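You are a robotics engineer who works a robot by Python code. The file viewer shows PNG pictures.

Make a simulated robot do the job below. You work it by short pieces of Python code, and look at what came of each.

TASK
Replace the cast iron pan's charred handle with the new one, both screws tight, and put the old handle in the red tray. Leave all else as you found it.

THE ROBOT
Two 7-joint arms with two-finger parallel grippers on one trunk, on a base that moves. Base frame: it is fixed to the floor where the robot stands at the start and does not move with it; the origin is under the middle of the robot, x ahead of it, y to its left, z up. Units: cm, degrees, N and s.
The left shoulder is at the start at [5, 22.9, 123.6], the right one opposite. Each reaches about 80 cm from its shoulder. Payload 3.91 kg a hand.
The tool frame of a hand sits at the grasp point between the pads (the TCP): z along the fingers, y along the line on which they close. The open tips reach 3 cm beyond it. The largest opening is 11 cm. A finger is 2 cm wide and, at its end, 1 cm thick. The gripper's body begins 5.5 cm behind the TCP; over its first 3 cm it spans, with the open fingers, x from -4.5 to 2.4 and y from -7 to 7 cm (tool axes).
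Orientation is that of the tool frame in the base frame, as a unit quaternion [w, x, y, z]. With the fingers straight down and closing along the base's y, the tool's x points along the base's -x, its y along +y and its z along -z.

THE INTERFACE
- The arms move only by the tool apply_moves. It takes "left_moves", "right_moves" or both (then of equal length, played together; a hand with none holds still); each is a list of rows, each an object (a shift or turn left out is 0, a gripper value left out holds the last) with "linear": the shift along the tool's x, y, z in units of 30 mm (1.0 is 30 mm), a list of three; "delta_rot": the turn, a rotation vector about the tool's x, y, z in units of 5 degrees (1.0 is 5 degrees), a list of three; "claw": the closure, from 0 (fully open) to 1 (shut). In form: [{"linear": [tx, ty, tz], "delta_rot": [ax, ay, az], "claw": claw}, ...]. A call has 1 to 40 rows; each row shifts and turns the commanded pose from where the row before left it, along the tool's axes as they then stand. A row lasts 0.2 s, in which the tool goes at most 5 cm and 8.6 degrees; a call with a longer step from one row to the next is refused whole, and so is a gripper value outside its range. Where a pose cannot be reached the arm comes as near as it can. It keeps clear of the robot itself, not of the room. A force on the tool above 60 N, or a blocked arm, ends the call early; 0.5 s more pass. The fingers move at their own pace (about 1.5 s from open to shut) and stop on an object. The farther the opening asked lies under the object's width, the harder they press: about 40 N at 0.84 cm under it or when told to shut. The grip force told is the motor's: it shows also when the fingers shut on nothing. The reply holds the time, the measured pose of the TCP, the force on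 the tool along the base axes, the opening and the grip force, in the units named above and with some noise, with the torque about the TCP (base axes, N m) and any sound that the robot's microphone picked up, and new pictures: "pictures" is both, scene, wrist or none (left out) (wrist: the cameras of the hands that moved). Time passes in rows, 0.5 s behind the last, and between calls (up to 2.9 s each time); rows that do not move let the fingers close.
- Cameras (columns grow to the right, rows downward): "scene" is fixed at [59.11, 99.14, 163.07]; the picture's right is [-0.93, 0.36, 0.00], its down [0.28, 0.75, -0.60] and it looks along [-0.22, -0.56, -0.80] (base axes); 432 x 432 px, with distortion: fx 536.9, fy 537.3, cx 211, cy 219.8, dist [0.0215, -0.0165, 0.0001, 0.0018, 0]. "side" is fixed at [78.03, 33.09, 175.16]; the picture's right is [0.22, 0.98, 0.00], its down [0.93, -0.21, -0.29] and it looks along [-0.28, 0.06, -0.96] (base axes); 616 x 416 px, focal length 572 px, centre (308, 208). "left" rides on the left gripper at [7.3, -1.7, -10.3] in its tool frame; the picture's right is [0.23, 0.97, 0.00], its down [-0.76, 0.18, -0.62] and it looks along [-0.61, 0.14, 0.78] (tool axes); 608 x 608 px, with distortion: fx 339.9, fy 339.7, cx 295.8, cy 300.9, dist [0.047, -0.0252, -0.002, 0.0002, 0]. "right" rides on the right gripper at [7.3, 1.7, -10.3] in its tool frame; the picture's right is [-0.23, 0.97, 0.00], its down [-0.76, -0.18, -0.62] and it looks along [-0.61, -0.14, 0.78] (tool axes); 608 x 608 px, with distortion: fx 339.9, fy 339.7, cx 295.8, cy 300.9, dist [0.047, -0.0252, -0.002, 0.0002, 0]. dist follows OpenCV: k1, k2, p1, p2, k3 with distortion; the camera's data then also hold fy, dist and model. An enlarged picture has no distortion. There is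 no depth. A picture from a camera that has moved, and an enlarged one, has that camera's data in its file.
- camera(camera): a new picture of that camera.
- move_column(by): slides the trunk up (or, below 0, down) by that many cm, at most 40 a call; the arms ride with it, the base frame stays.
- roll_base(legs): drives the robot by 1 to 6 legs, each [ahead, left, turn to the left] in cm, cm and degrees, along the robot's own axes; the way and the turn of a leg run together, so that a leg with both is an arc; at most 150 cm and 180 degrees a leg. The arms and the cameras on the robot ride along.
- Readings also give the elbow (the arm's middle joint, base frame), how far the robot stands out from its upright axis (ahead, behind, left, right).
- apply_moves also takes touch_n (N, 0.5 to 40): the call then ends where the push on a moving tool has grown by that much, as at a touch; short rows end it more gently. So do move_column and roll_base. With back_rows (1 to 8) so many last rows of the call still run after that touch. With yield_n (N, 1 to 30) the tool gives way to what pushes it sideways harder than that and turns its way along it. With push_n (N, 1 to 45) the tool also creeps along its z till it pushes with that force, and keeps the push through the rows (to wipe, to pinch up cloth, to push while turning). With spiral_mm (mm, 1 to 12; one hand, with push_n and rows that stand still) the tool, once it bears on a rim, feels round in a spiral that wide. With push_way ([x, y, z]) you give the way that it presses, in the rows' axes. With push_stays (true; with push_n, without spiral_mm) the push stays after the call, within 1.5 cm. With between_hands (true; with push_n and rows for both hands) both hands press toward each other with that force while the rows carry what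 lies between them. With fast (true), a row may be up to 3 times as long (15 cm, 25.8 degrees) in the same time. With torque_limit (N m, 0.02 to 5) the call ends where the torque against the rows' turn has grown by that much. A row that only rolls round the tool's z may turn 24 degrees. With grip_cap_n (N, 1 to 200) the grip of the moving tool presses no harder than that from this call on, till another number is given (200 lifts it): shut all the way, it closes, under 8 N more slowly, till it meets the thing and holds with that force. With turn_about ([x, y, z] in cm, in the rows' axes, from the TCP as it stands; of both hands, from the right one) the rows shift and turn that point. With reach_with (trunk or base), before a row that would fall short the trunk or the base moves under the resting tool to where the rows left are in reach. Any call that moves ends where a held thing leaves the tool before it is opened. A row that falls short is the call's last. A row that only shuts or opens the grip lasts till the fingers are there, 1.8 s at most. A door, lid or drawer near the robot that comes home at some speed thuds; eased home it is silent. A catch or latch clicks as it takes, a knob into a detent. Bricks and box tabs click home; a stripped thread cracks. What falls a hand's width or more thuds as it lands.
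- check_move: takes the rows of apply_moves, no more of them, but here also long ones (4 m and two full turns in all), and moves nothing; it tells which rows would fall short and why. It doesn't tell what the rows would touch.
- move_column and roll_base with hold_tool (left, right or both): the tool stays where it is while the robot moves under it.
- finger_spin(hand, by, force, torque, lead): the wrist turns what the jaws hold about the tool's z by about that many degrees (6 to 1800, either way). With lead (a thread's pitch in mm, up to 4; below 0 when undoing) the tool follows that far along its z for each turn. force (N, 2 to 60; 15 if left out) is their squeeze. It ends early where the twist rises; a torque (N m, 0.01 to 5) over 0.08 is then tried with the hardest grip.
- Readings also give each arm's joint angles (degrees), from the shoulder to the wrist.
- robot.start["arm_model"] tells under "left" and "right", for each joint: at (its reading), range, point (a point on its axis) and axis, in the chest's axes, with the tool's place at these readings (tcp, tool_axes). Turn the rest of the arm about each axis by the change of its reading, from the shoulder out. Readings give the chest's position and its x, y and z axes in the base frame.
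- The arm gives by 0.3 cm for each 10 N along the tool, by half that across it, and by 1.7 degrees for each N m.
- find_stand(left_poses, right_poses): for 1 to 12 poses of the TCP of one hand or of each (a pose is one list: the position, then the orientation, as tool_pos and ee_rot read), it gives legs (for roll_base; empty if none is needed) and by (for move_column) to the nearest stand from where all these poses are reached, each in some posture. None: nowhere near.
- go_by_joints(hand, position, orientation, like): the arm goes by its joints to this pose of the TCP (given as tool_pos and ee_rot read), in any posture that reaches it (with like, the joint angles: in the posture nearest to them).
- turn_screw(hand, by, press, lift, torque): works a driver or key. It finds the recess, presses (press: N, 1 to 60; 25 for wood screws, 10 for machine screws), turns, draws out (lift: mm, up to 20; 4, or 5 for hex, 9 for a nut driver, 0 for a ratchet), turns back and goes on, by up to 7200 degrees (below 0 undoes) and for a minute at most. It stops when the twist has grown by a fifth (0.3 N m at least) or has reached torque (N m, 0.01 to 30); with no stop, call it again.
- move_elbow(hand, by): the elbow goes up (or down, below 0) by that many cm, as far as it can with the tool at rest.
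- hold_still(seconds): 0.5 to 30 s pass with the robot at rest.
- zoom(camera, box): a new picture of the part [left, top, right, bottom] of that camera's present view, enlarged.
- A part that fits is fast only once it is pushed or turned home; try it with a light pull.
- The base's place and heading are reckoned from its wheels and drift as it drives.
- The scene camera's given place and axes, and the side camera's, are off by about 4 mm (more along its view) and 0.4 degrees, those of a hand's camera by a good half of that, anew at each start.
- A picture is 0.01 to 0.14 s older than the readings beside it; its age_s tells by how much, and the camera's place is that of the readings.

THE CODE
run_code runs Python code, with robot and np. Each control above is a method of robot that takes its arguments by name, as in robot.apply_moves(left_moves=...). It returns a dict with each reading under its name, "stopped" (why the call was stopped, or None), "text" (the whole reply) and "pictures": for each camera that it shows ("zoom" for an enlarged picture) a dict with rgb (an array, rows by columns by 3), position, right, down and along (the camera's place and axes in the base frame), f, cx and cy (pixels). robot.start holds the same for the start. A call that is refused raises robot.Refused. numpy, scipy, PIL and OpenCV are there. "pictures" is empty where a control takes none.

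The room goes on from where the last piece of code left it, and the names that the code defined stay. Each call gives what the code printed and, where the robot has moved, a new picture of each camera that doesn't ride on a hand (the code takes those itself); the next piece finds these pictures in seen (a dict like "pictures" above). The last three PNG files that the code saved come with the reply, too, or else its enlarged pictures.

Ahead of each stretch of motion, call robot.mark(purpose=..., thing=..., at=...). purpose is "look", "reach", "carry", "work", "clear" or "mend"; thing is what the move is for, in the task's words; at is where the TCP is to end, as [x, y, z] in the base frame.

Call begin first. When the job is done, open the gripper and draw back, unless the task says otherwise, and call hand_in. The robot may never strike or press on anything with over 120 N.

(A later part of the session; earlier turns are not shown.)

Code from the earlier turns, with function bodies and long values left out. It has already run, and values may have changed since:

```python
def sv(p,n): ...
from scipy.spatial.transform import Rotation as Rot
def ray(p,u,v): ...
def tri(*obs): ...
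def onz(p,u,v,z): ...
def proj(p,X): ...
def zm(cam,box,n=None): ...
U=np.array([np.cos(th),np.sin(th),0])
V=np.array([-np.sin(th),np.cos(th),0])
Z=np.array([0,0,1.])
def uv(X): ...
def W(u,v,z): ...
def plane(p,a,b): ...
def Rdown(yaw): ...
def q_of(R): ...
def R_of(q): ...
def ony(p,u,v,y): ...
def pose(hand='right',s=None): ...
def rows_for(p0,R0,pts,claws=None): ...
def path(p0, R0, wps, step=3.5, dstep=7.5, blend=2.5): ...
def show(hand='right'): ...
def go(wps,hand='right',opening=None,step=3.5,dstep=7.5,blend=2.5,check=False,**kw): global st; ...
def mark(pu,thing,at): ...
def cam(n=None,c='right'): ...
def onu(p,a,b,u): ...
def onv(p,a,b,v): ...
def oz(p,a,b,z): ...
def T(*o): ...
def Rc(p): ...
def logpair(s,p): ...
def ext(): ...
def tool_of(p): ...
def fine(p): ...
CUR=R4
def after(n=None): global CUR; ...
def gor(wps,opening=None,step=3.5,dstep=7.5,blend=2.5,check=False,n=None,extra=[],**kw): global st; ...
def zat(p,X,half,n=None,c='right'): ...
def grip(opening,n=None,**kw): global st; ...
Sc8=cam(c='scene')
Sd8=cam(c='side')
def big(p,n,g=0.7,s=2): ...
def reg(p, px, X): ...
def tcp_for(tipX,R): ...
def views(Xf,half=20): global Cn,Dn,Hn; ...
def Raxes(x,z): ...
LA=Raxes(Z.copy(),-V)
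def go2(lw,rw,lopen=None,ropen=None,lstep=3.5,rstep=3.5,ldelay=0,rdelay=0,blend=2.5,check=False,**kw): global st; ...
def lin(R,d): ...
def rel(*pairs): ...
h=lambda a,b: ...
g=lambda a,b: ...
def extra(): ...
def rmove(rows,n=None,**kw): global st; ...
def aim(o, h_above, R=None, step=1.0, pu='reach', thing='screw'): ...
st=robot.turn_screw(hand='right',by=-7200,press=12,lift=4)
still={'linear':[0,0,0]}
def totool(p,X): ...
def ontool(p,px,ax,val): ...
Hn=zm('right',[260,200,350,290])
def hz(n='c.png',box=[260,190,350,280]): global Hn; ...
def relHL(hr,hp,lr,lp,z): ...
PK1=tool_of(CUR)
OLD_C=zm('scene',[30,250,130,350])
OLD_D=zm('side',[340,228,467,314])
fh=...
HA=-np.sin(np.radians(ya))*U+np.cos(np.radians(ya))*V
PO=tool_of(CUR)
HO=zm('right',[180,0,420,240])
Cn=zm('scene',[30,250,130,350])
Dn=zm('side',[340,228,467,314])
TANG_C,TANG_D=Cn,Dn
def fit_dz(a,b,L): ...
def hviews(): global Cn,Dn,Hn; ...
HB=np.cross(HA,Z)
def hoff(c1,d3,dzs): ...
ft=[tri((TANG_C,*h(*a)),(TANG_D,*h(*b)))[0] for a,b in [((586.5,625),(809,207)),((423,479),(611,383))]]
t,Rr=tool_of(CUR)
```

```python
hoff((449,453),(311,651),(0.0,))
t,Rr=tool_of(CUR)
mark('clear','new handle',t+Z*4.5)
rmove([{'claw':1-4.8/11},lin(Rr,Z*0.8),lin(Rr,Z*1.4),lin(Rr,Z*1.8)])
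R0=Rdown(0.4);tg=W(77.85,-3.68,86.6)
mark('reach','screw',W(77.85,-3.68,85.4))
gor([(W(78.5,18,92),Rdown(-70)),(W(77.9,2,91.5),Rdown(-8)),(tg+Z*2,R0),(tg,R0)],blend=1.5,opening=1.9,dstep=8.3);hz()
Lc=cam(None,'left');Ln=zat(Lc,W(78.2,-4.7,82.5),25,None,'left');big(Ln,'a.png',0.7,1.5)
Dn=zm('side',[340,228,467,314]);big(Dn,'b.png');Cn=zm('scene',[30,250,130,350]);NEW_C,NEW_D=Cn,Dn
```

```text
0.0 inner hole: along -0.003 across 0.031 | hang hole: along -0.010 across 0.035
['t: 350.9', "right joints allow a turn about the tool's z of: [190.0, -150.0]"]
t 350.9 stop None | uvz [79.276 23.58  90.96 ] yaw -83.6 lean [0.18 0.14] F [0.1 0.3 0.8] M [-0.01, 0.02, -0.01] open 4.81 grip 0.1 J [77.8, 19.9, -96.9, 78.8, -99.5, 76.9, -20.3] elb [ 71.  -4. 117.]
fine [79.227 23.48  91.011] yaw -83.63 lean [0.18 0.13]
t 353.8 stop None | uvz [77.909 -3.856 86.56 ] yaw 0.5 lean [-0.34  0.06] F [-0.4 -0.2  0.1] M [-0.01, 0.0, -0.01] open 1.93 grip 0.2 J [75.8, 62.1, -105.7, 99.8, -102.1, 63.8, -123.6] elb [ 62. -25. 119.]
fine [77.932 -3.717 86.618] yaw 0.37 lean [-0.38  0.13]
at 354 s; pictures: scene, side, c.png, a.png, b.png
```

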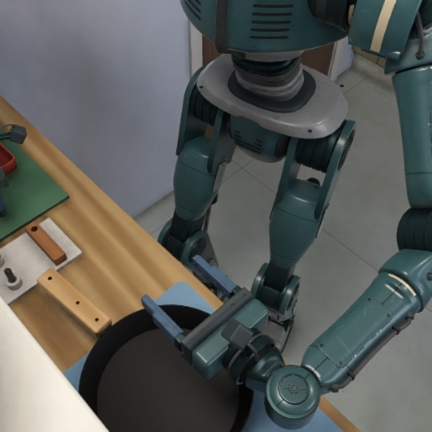

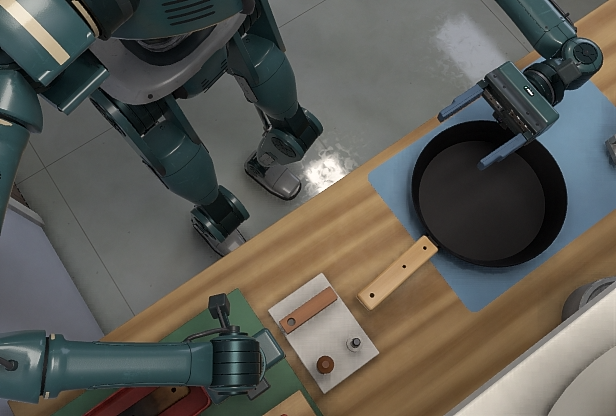

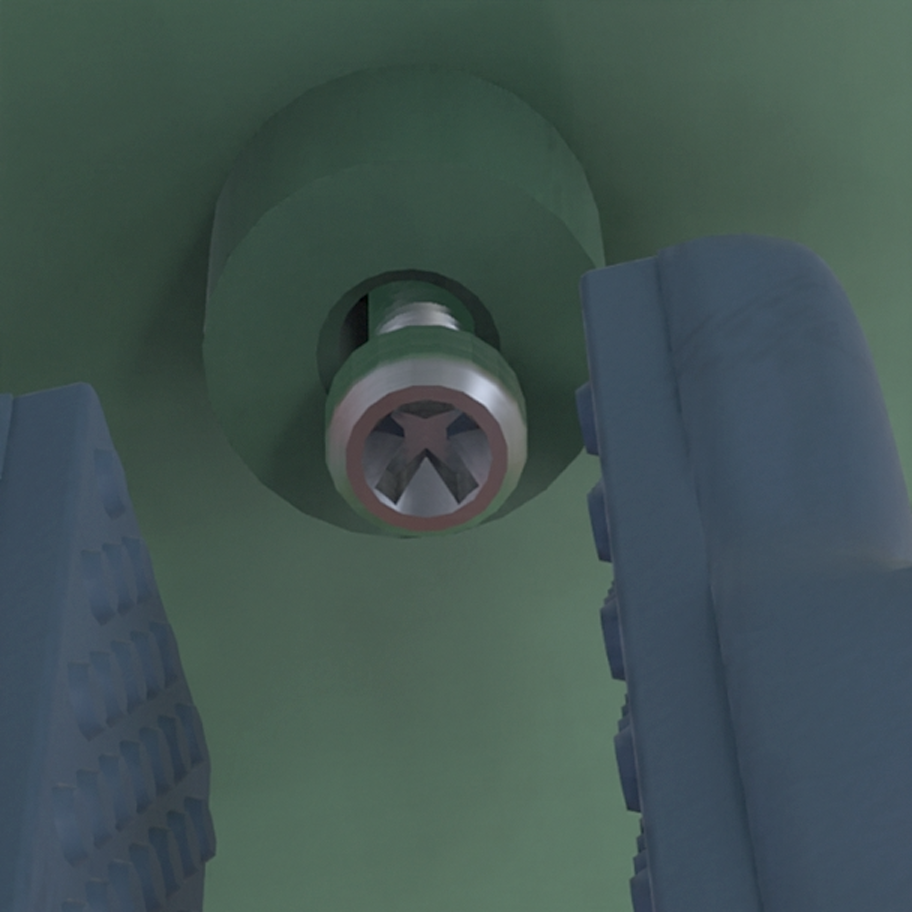

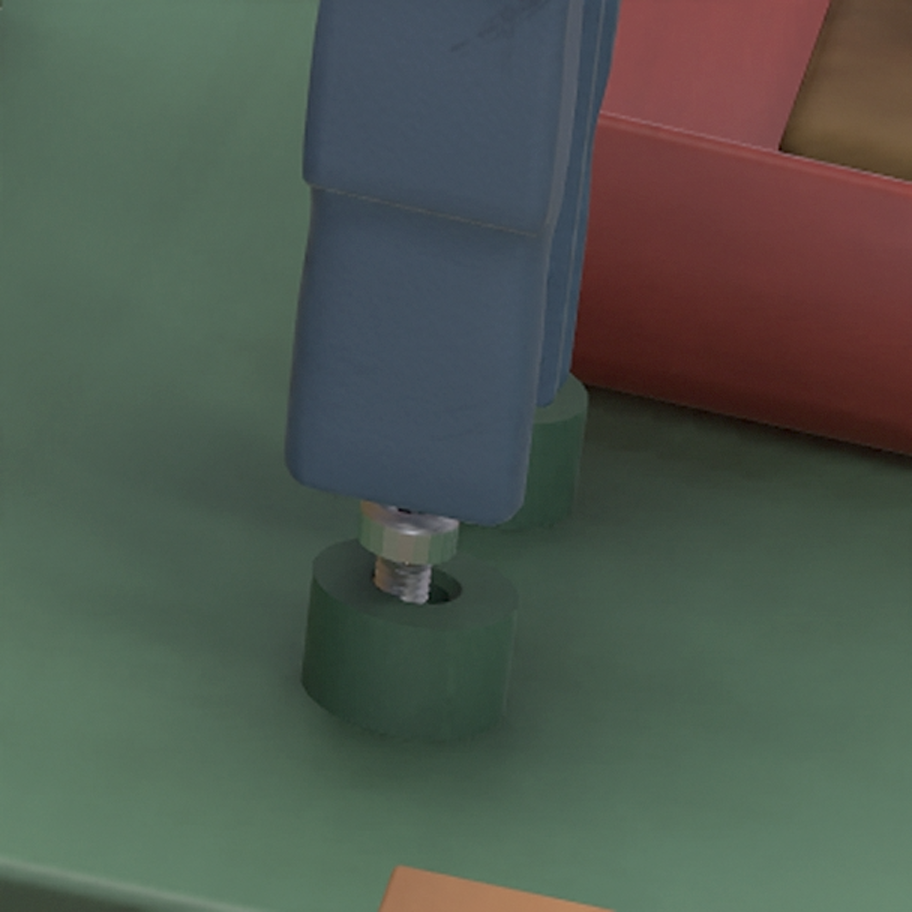

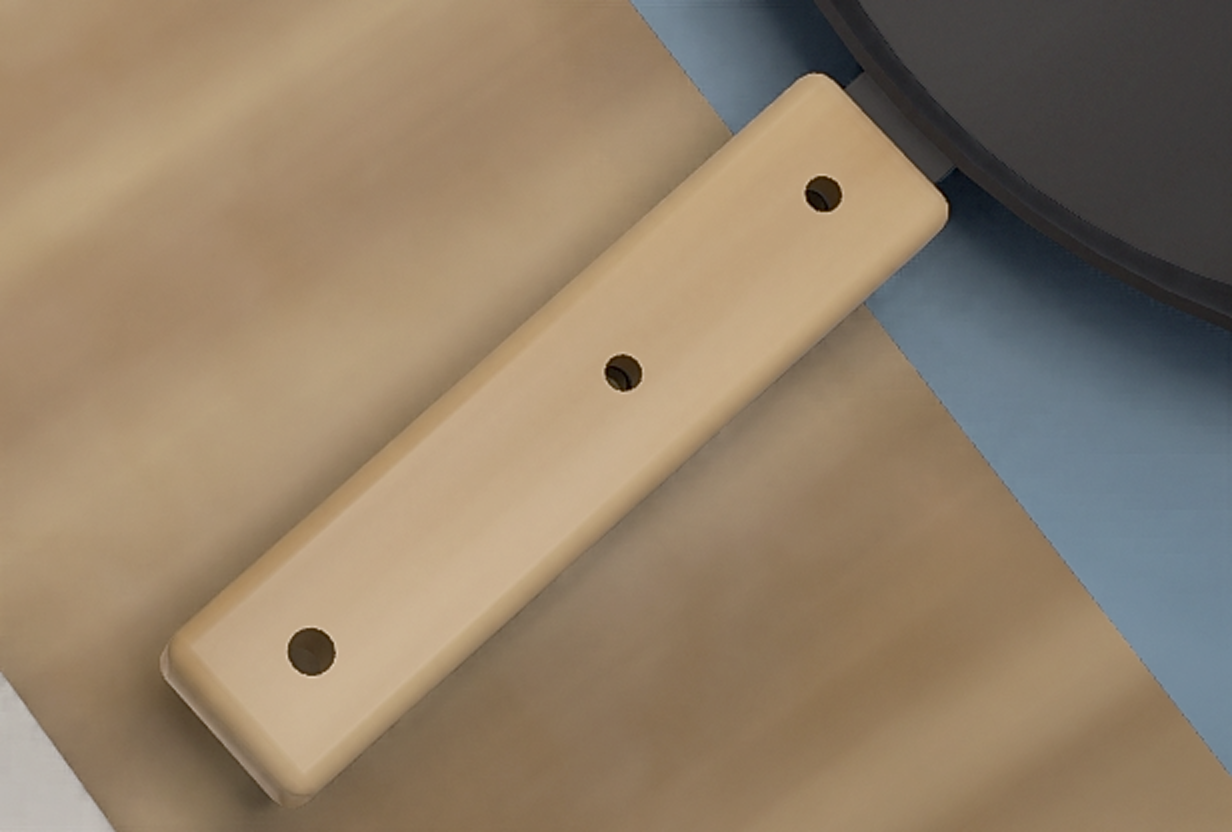

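```python
t,Rr=tool_of(CUR);q=ontool(Hn,g(426,458),2,3.6);print(q)
d=Rr.apply([q[0]-0.12,q[1]-0.125,0])
mark('reach','screw',t+d-Z*1.15)
rmove([lin(Rr,d-Z*0.6),lin(Rr,-Z*0.55),still,{'claw':1.0}],grip_cap_n=20);hz('a.png')
print(uv(PK1[0]))
mark('carry','screw',PK1[0])
rmove([lin(Rr,Z*d) for d in (0.2,0.4,0.6,1.0)],touch_n=6);hz('b.png')
assert st['right_opening']>0.6 and st['stopped'] is None
t,Rr=tool_of(CUR);tg=PK1[0]+Z*1.6
gor([(W(77.9,-1,91),R0),(W(78.4,27,92),R0),(tg+Z*1.2,R0),(tg,R0)],blend=1.5);hz()
```

```text
[0.093 0.305 3.6  ]
['t: 355.6', "right joints allow a turn about the tool's z of: [300.0, -50.0]"]
t 355.6 stop None | uvz [78.02  -3.394 85.33 ] yaw 0.5 lean [-0.34  0.06] F [-0.1 -0.1  0.2] M [-0.02, 0.02, -0.01] open 0.82 grip 30.4 J [74.4, 60.9, -105.9, 98.5, -102.8, 62.5, -123.1] elb [ 62. -24. 119.]
fine [78.016 -3.468 85.439] yaw 0.35 lean [-0.37  0.08]
[78.424 29.438 88.791]
['t: 357.1', "right joints allow a turn about the tool's z of: [290.0, -50.0]"]
t 357.1 stop None | uvz [77.993 -3.513 87.61 ] yaw 0.4 lean [-0.34  0.06] F [-0.4  0.5 -0.7] M [-0.01, 0.0, -0.01] open 0.81 grip 30.0 J [76.6, 62.6, -104.7, 101.1, -101.8, 65.5, -123.0] elb [ 62. -25. 119.]
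fine [77.997 -3.503 87.579] yaw 0.36 lean [-0.31 -0.01]
t 359.8 stop None | uvz [78.296 29.271 90.34 ] yaw 0.4 lean [-0.36 -0.05] F [-0.7  0.5  0.5] M [0.07, 0.0, 0.0] open 0.81 grip 29.7 J [78.1, 9.1, -98.8, 68.7, -97.1, 76.1, -103.5] elb [ 69.   1. 117.]
fine [78.227 29.321 90.427] yaw 0.30 lean [-0.25 -0.04]
at 360 s; pictures: scene, side, a.png, b.png, c.png
```

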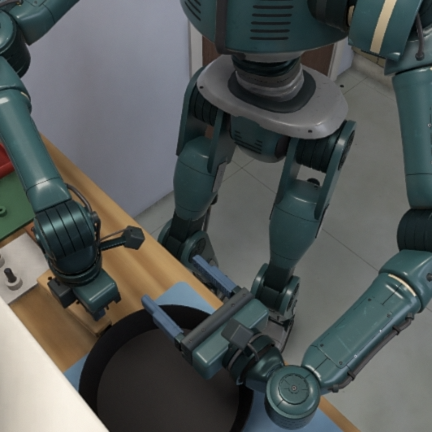

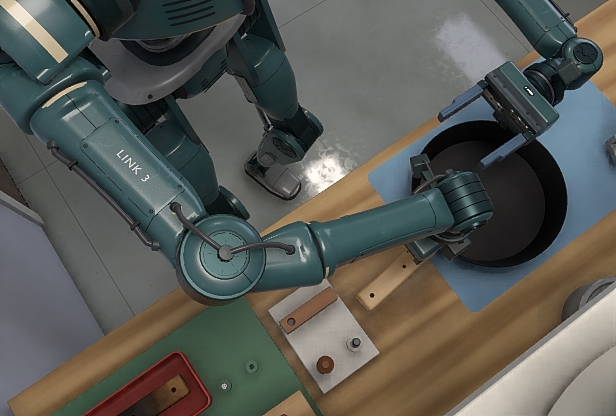

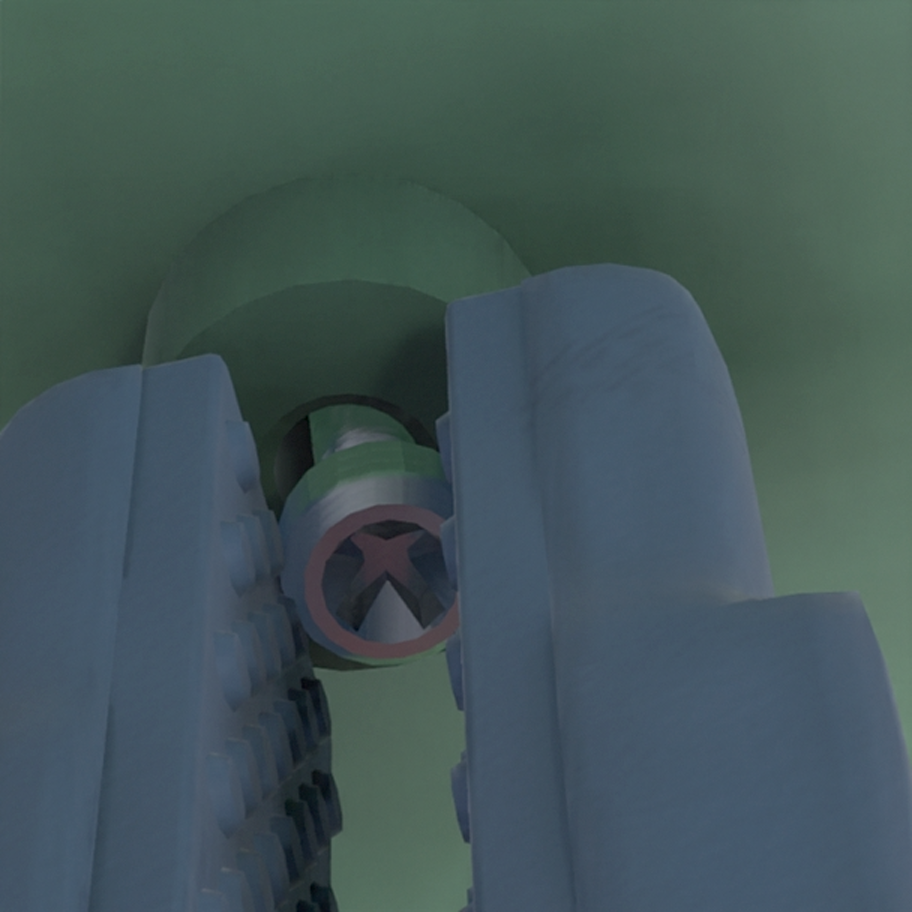

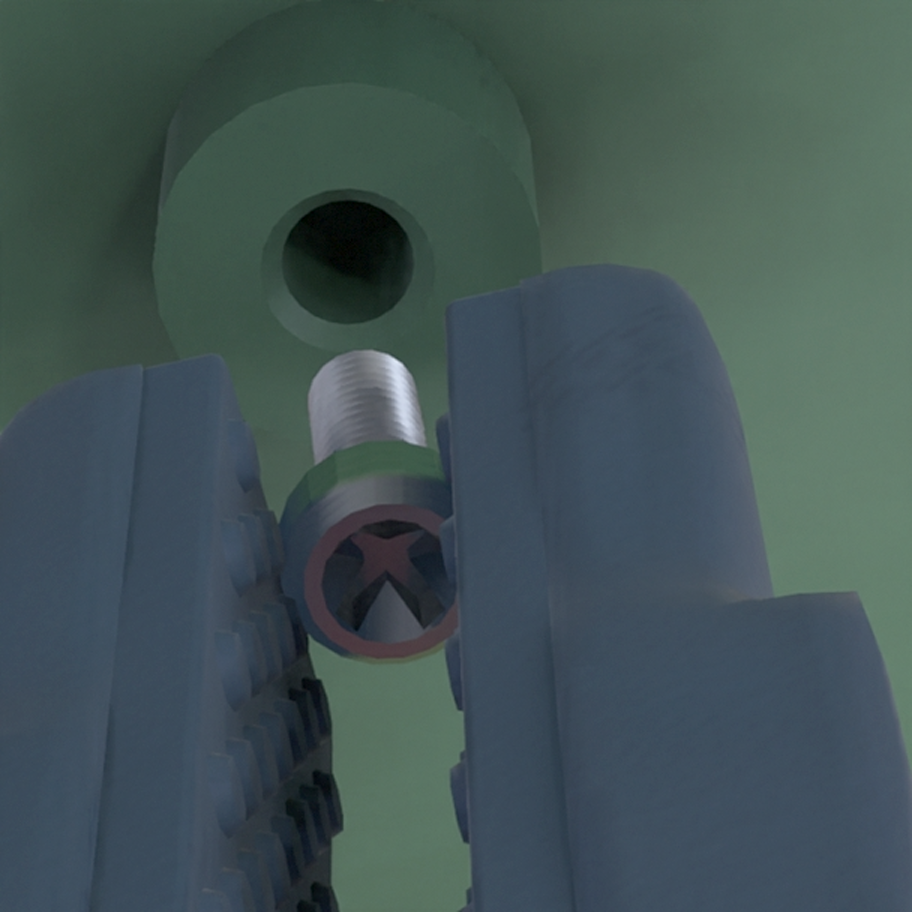

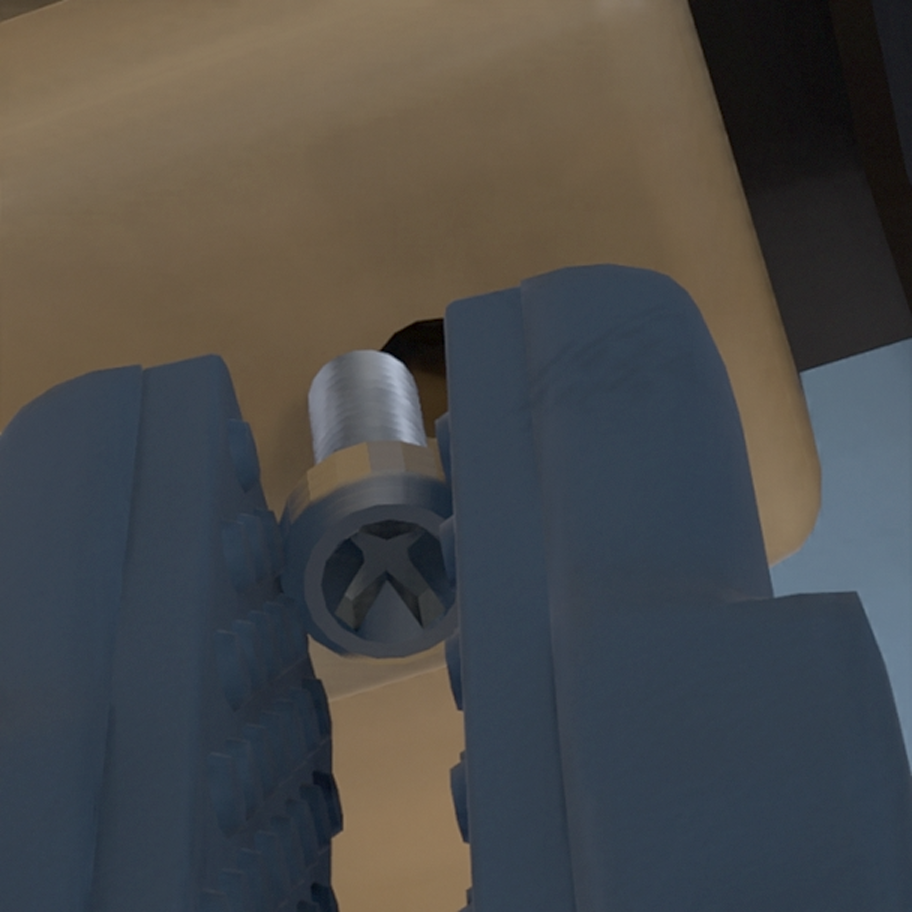

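```python
t,Rr=tool_of(CUR)
hd=ontool(Hn,g(387,580),2,2.45);tp=ontool(Hn,g(363,402),2,4.23);ho=ontool(Hn,g(436,380),2,4.88);print(hd,tp,ho)
ax=(tp-hd)/np.linalg.norm(tp-hd);axw=Rr.apply(ax);print(np.degrees(uv(axw)))
corr=Rot.from_rotvec(np.cross(axw,-Z)*0.85);Rq=corr*Rr
holeW=t+Rr.apply(ho);tg=holeW+Z*0.25-Rq.apply(tp);print(uv(holeW),uv(tg))
mark('carry','screw',tg-Z*1.3)
gor([(tg,Rq)],step=0.25,dstep=1.5);hz()
Cn=zat(Sc8,W(78.6,28.5,86),22,None,'scene');big(Cn,'b.png')
Lc=cam(None,'left');Ln=zat(Lc,W(79,29.6,86),30,None,'left');big(Ln,'a.png',0.7,1.5)
```

```text
[0.166 0.135 2.45 ] [0.117 0.02  4.23 ] [-0.169  0.315  4.88 ]
[  1.343  -3.731 -57.158]
[78.373 29.634 85.546] [78.593 29.384 90.015]
t 360.6 stop None | uvz [78.653 29.353 90.16 ] yaw 0.5 lean [-1.15  3.13] F [-0.1  0.6 -0.8] M [-0.02, 0.01, 0.02] open 0.81 grip 29.9 J [77.1, 10.6, -97.6, 69.0, -96.6, 73.5, -105.1] elb [ 70.   1. 117.]
fine [78.545 29.46  90.028] yaw 0.32 lean [-1.08  3.13]
at 361 s; pictures: scene, side, c.png, b.png, a.png
```

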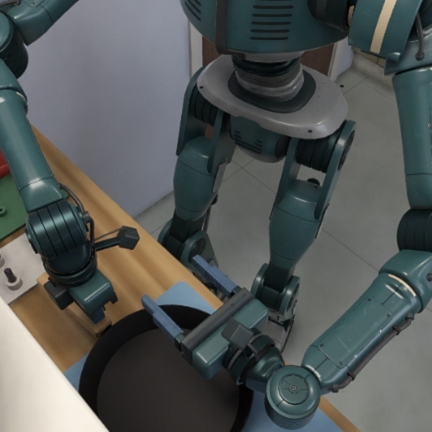

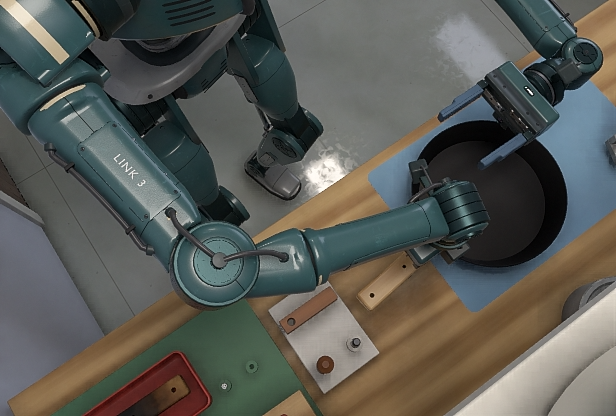

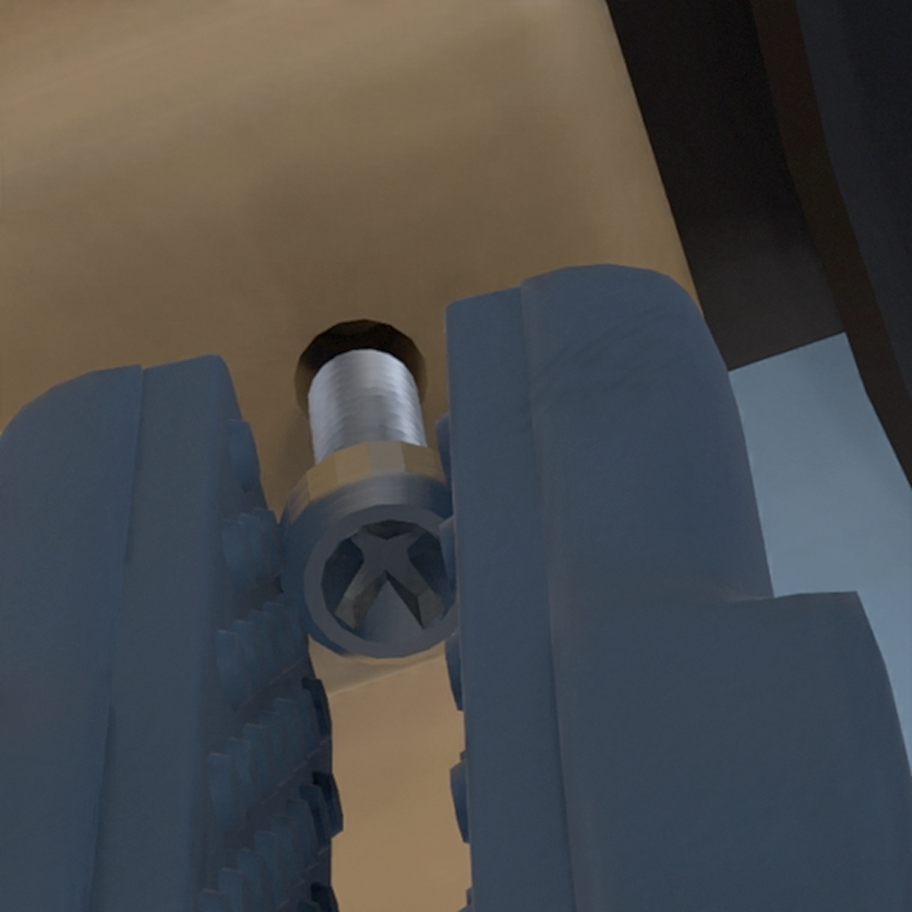

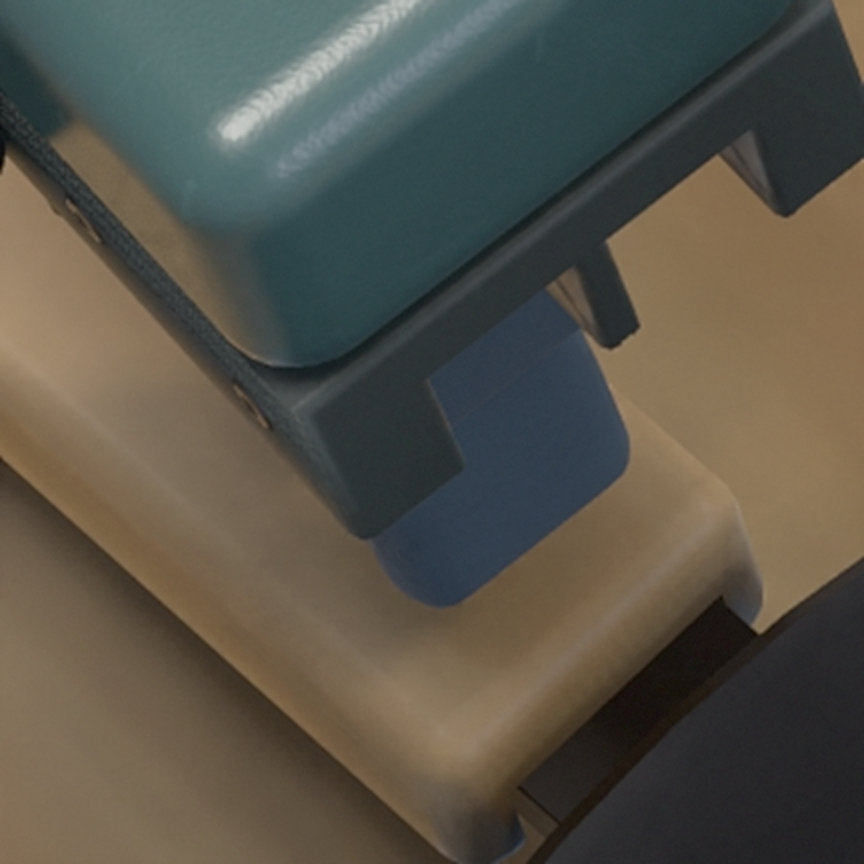

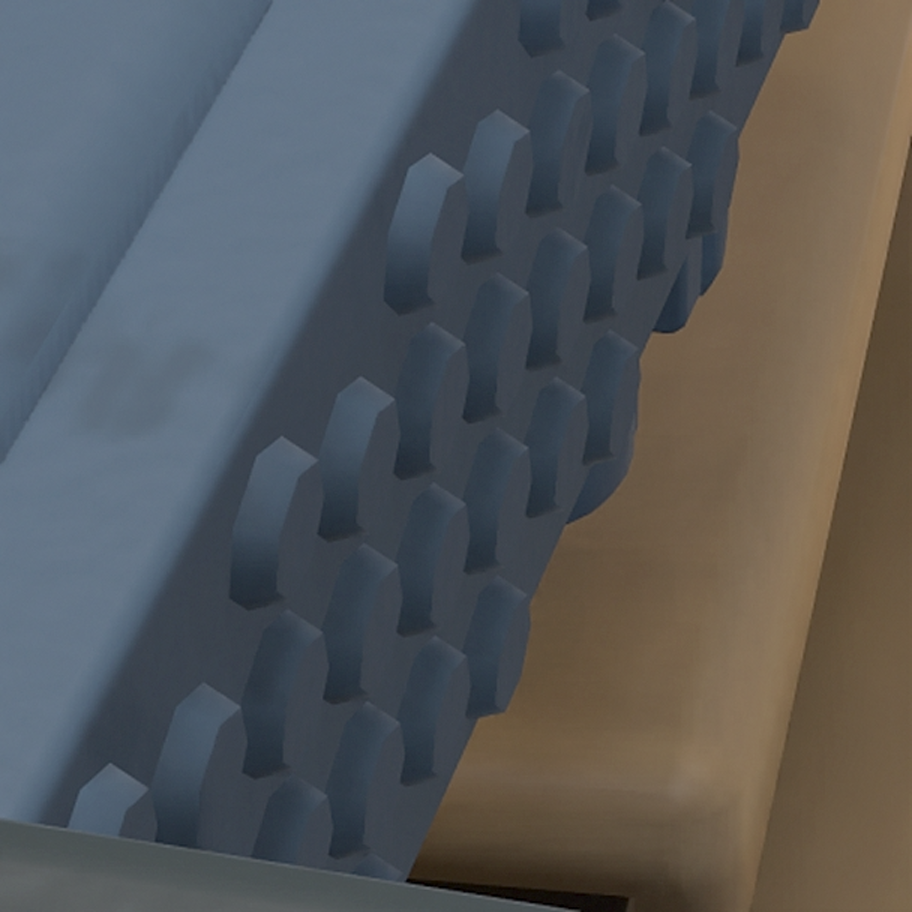

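```python
t,Rr=tool_of(CUR)
rmove([lin(Rr,-Z*0.1)]*16,touch_n=2.2);hz()
Cn=zat(Sc8,W(78.7,28.5,85),22,None,'scene');big(Cn,'b.png',0.6)
```

```text
['t: 364.1', "right joints allow a turn about the tool's z of: [280.0, -60.0]", "stopped in row 15 (right hand): the force on the tool changed by as much as was asked; the commanded pose now lies on the row's line, as far along as the tool got"]
t 364.1 stop stopped in row 15 (right hand): the force on the tool changed by as much as was asked; the commanded pose now lies on the row's line, as far along as the tool got | uvz [78.508 29.315 88.82 ] yaw 0.4 lean [-1.06  3.  ] F [-0.7 -1.9  0.1] M [-0.07, 0.05, 0.0] open 0.81 grip 29.4 J [75.9, 9.8, -98.2, 67.3, -97.1, 72.5, -105.8] elb [ 70.   1. 116.]
fine [78.523 29.343 88.702] yaw 0.41 lean [-1.18  2.95]
at 364 s; pictures: scene, side, c.png, b.png
```

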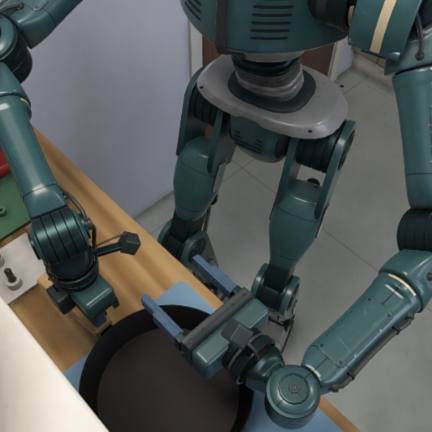

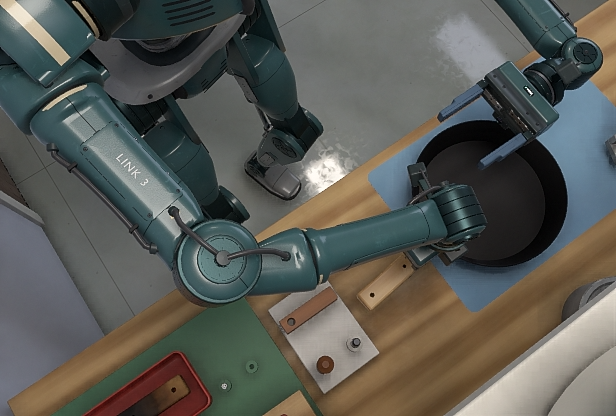

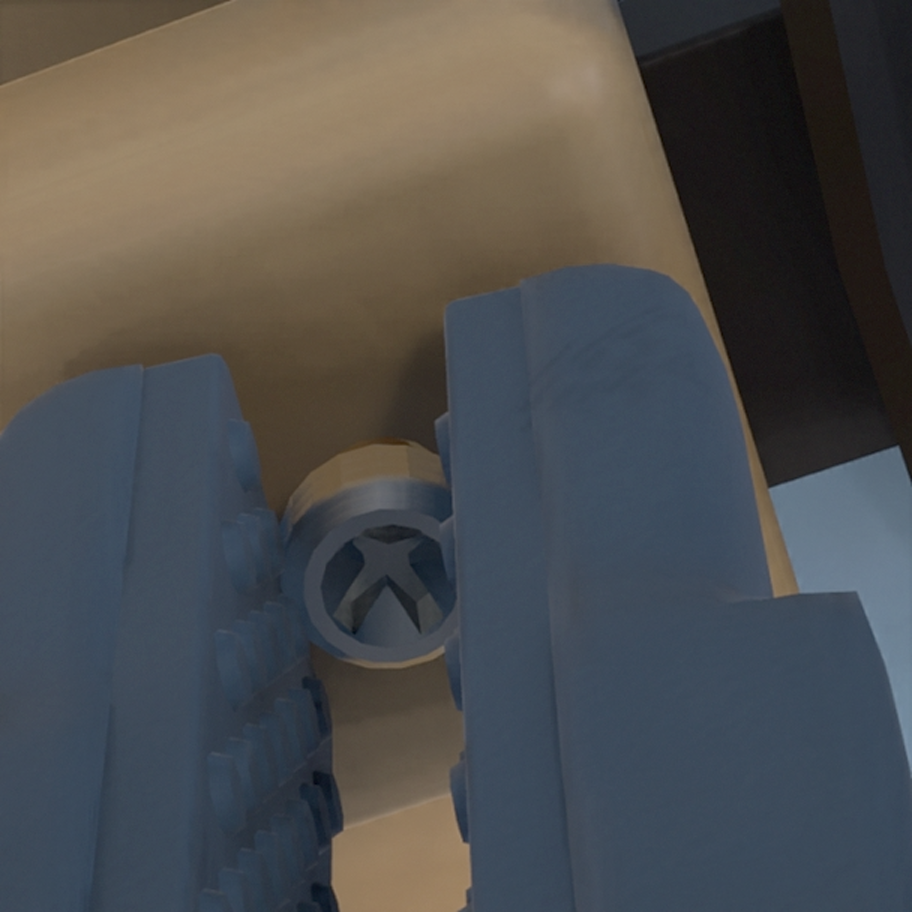

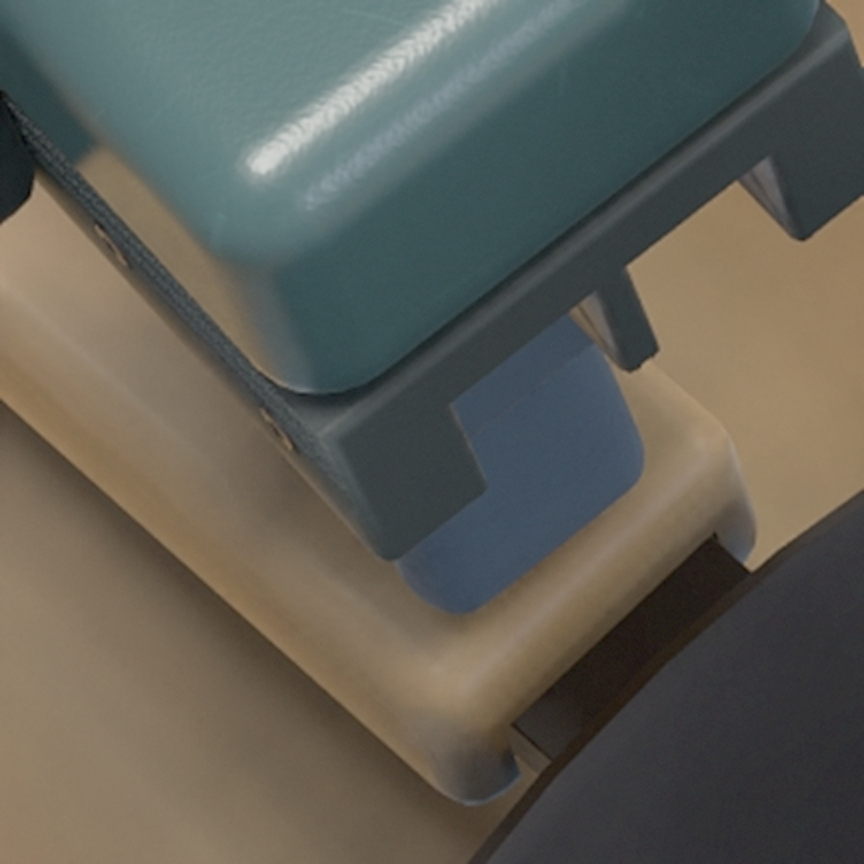

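```python
t,Rr=tool_of(CUR);piv=np.array([0,0,2.75]);hw=t+Rr.apply(piv)-V*0.07-U*0.02
tg=hw-R0.apply(piv)
mark('work','screw',tg)
go2([(W(70,47,100),LA)],[(tg,R0)],lstep=1.8,rstep=0.06);hz('a.png')
st=robot.finger_spin(hand='right',by=450,force=15,lead=0.8);extra();after();hz()
Cn=zat(Sc8,W(78.7,28.5,85),22,None,'scene');big(Cn,'b.png',0.6)
```

```text
t 365.1 stop None | uvz [ 69.992  47.078 100.25 ] yaw 34.0 lean [ -0.03 -57.3 ] F [-0.1 -0.6  0. ] M [0.02, 0.0, 0.0] open 8.0 grip 0.0 J [39.5, 34.4, -36.5, 60.7, 136.4, -96.6, 84.6] elb [ 41.  61. 104.]
t 365.1 stop None | uvz [78.477 29.478 88.79 ] yaw 0.4 lean [-0.03  0.47] F [-1.  -2.6  0.5] M [-0.08, -0.01, 0.03] open 0.81 grip 29.1 J [76.4, 8.1, -99.3, 66.2, -97.9, 74.2, -104.7] elb [ 69.   2. 116.]
fine [78.337 29.521 88.782] yaw 0.44 lean [-0.13  0.45]
['t: 382.0', 'fingers rolled: 450.0', 'strokes: 4']
t 382.0 stop None | uvz [78.476 29.608 88.62 ] yaw -89.8 lean [-0.07  0.51] F [ 0.  -0.4 -0.1] M [-0.01, 0.0, 0.0] open 1.51 grip 0.0 J [74.3, 8.5, -95.8, 66.4, -101.3, 75.9, -14.7] elb [ 69.   2. 115.]
fine [78.457 29.442 88.662] yaw -89.82 lean [0.11 0.59]
at 382 s; pictures: scene, side, a.png, c.png, b.png
```

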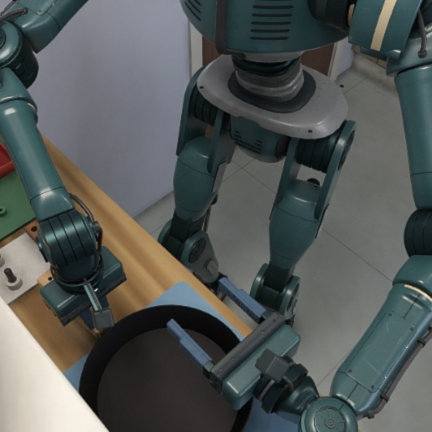

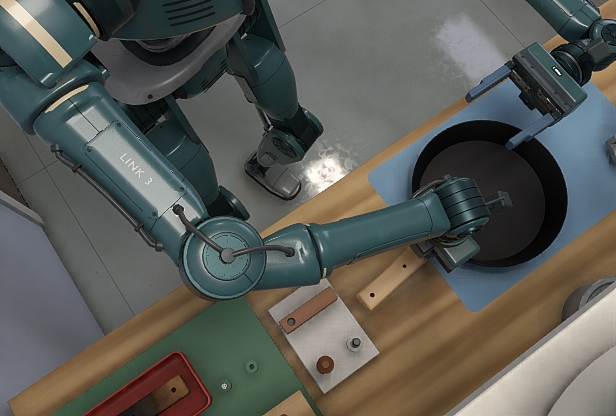

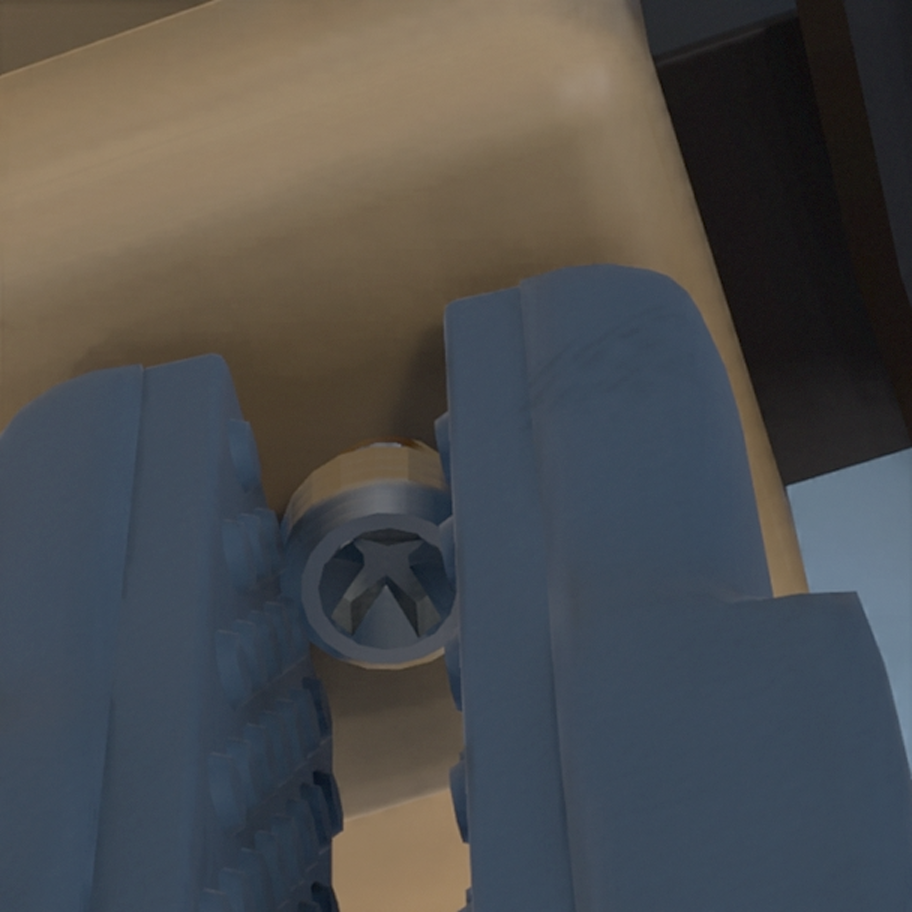

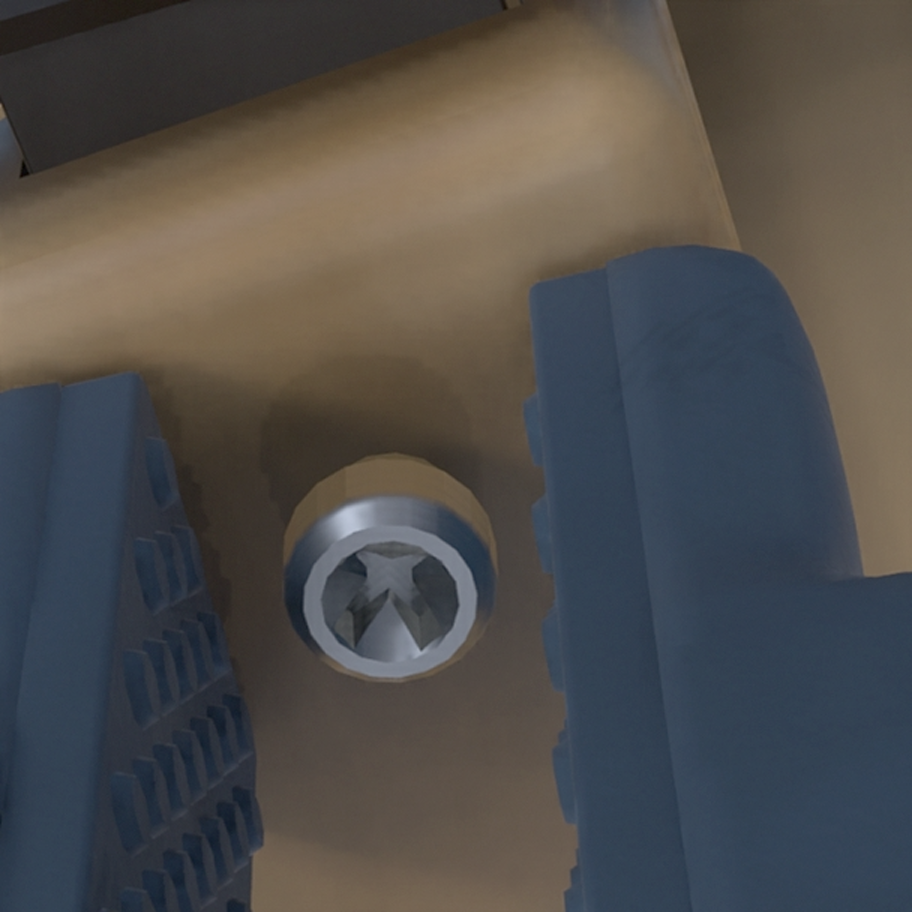

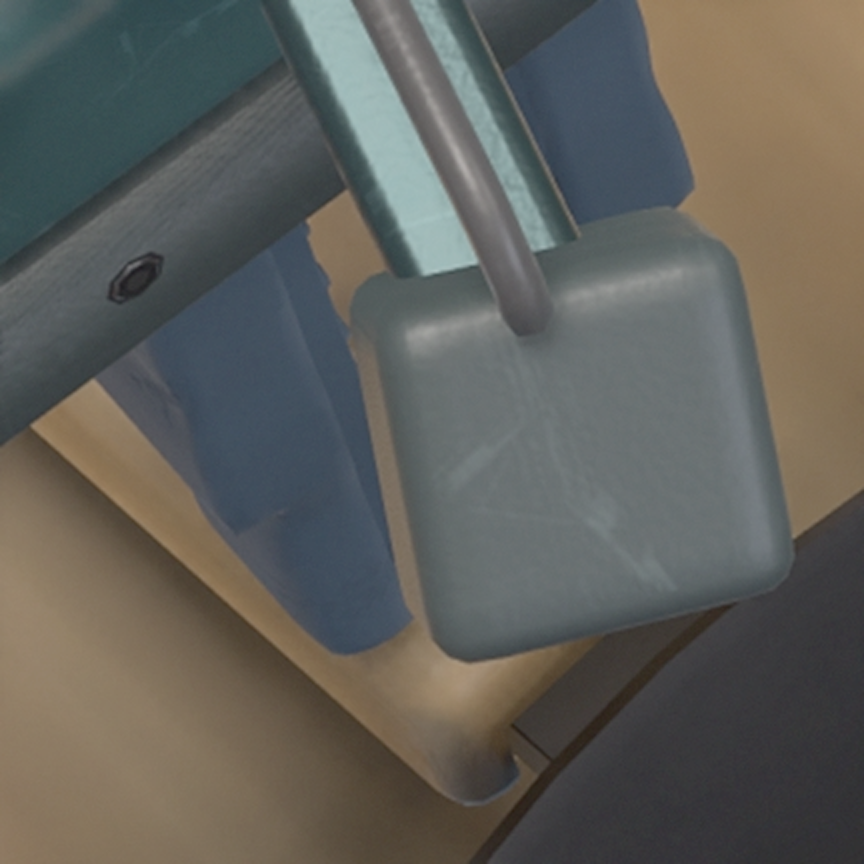

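```python
t,Rr=tool_of(CUR);tg=W(77.85,-8.62,86.6)
mark('reach','screw',tg-Z*1.15)
gor([(t+Z*3,Rr),(W(78.3,22,92),Rdown(-72)),(W(77.9,-3,91.5),Rdown(-6)),(tg+Z*2,R0),(tg,R0)],blend=1.2,opening=1.9,dstep=8.3);hz()
Lc=cam(None,'left');Ln=zat(Lc,W(78.2,-8.7,82.5),25,None,'left')
Cn=zat(Sc8,W(78.8,26.5,85),24,None,'scene');big(Cn,'a.png');Dn=zat(Sd8,W(78.8,26.5,85),24,None,'side');big(Dn,'b.png')
```

```text
t 385.3 stop None | uvz [78.076 -8.701 86.33 ] yaw 0.6 lean [-0.2   0.16] F [-0.3 -0.2 -0.7] M [-0.01, 0.01, -0.03] open 1.89 grip 0.0 J [74.3, 68.5, -104.7, 98.9, -101.1, 62.3, -131.3] elb [ 59. -27. 120.]
fine [78.028 -8.747 86.231] yaw 0.64 lean [-0.3   0.08]
at 385 s; pictures: scene, side, c.png, a.png, b.png
```

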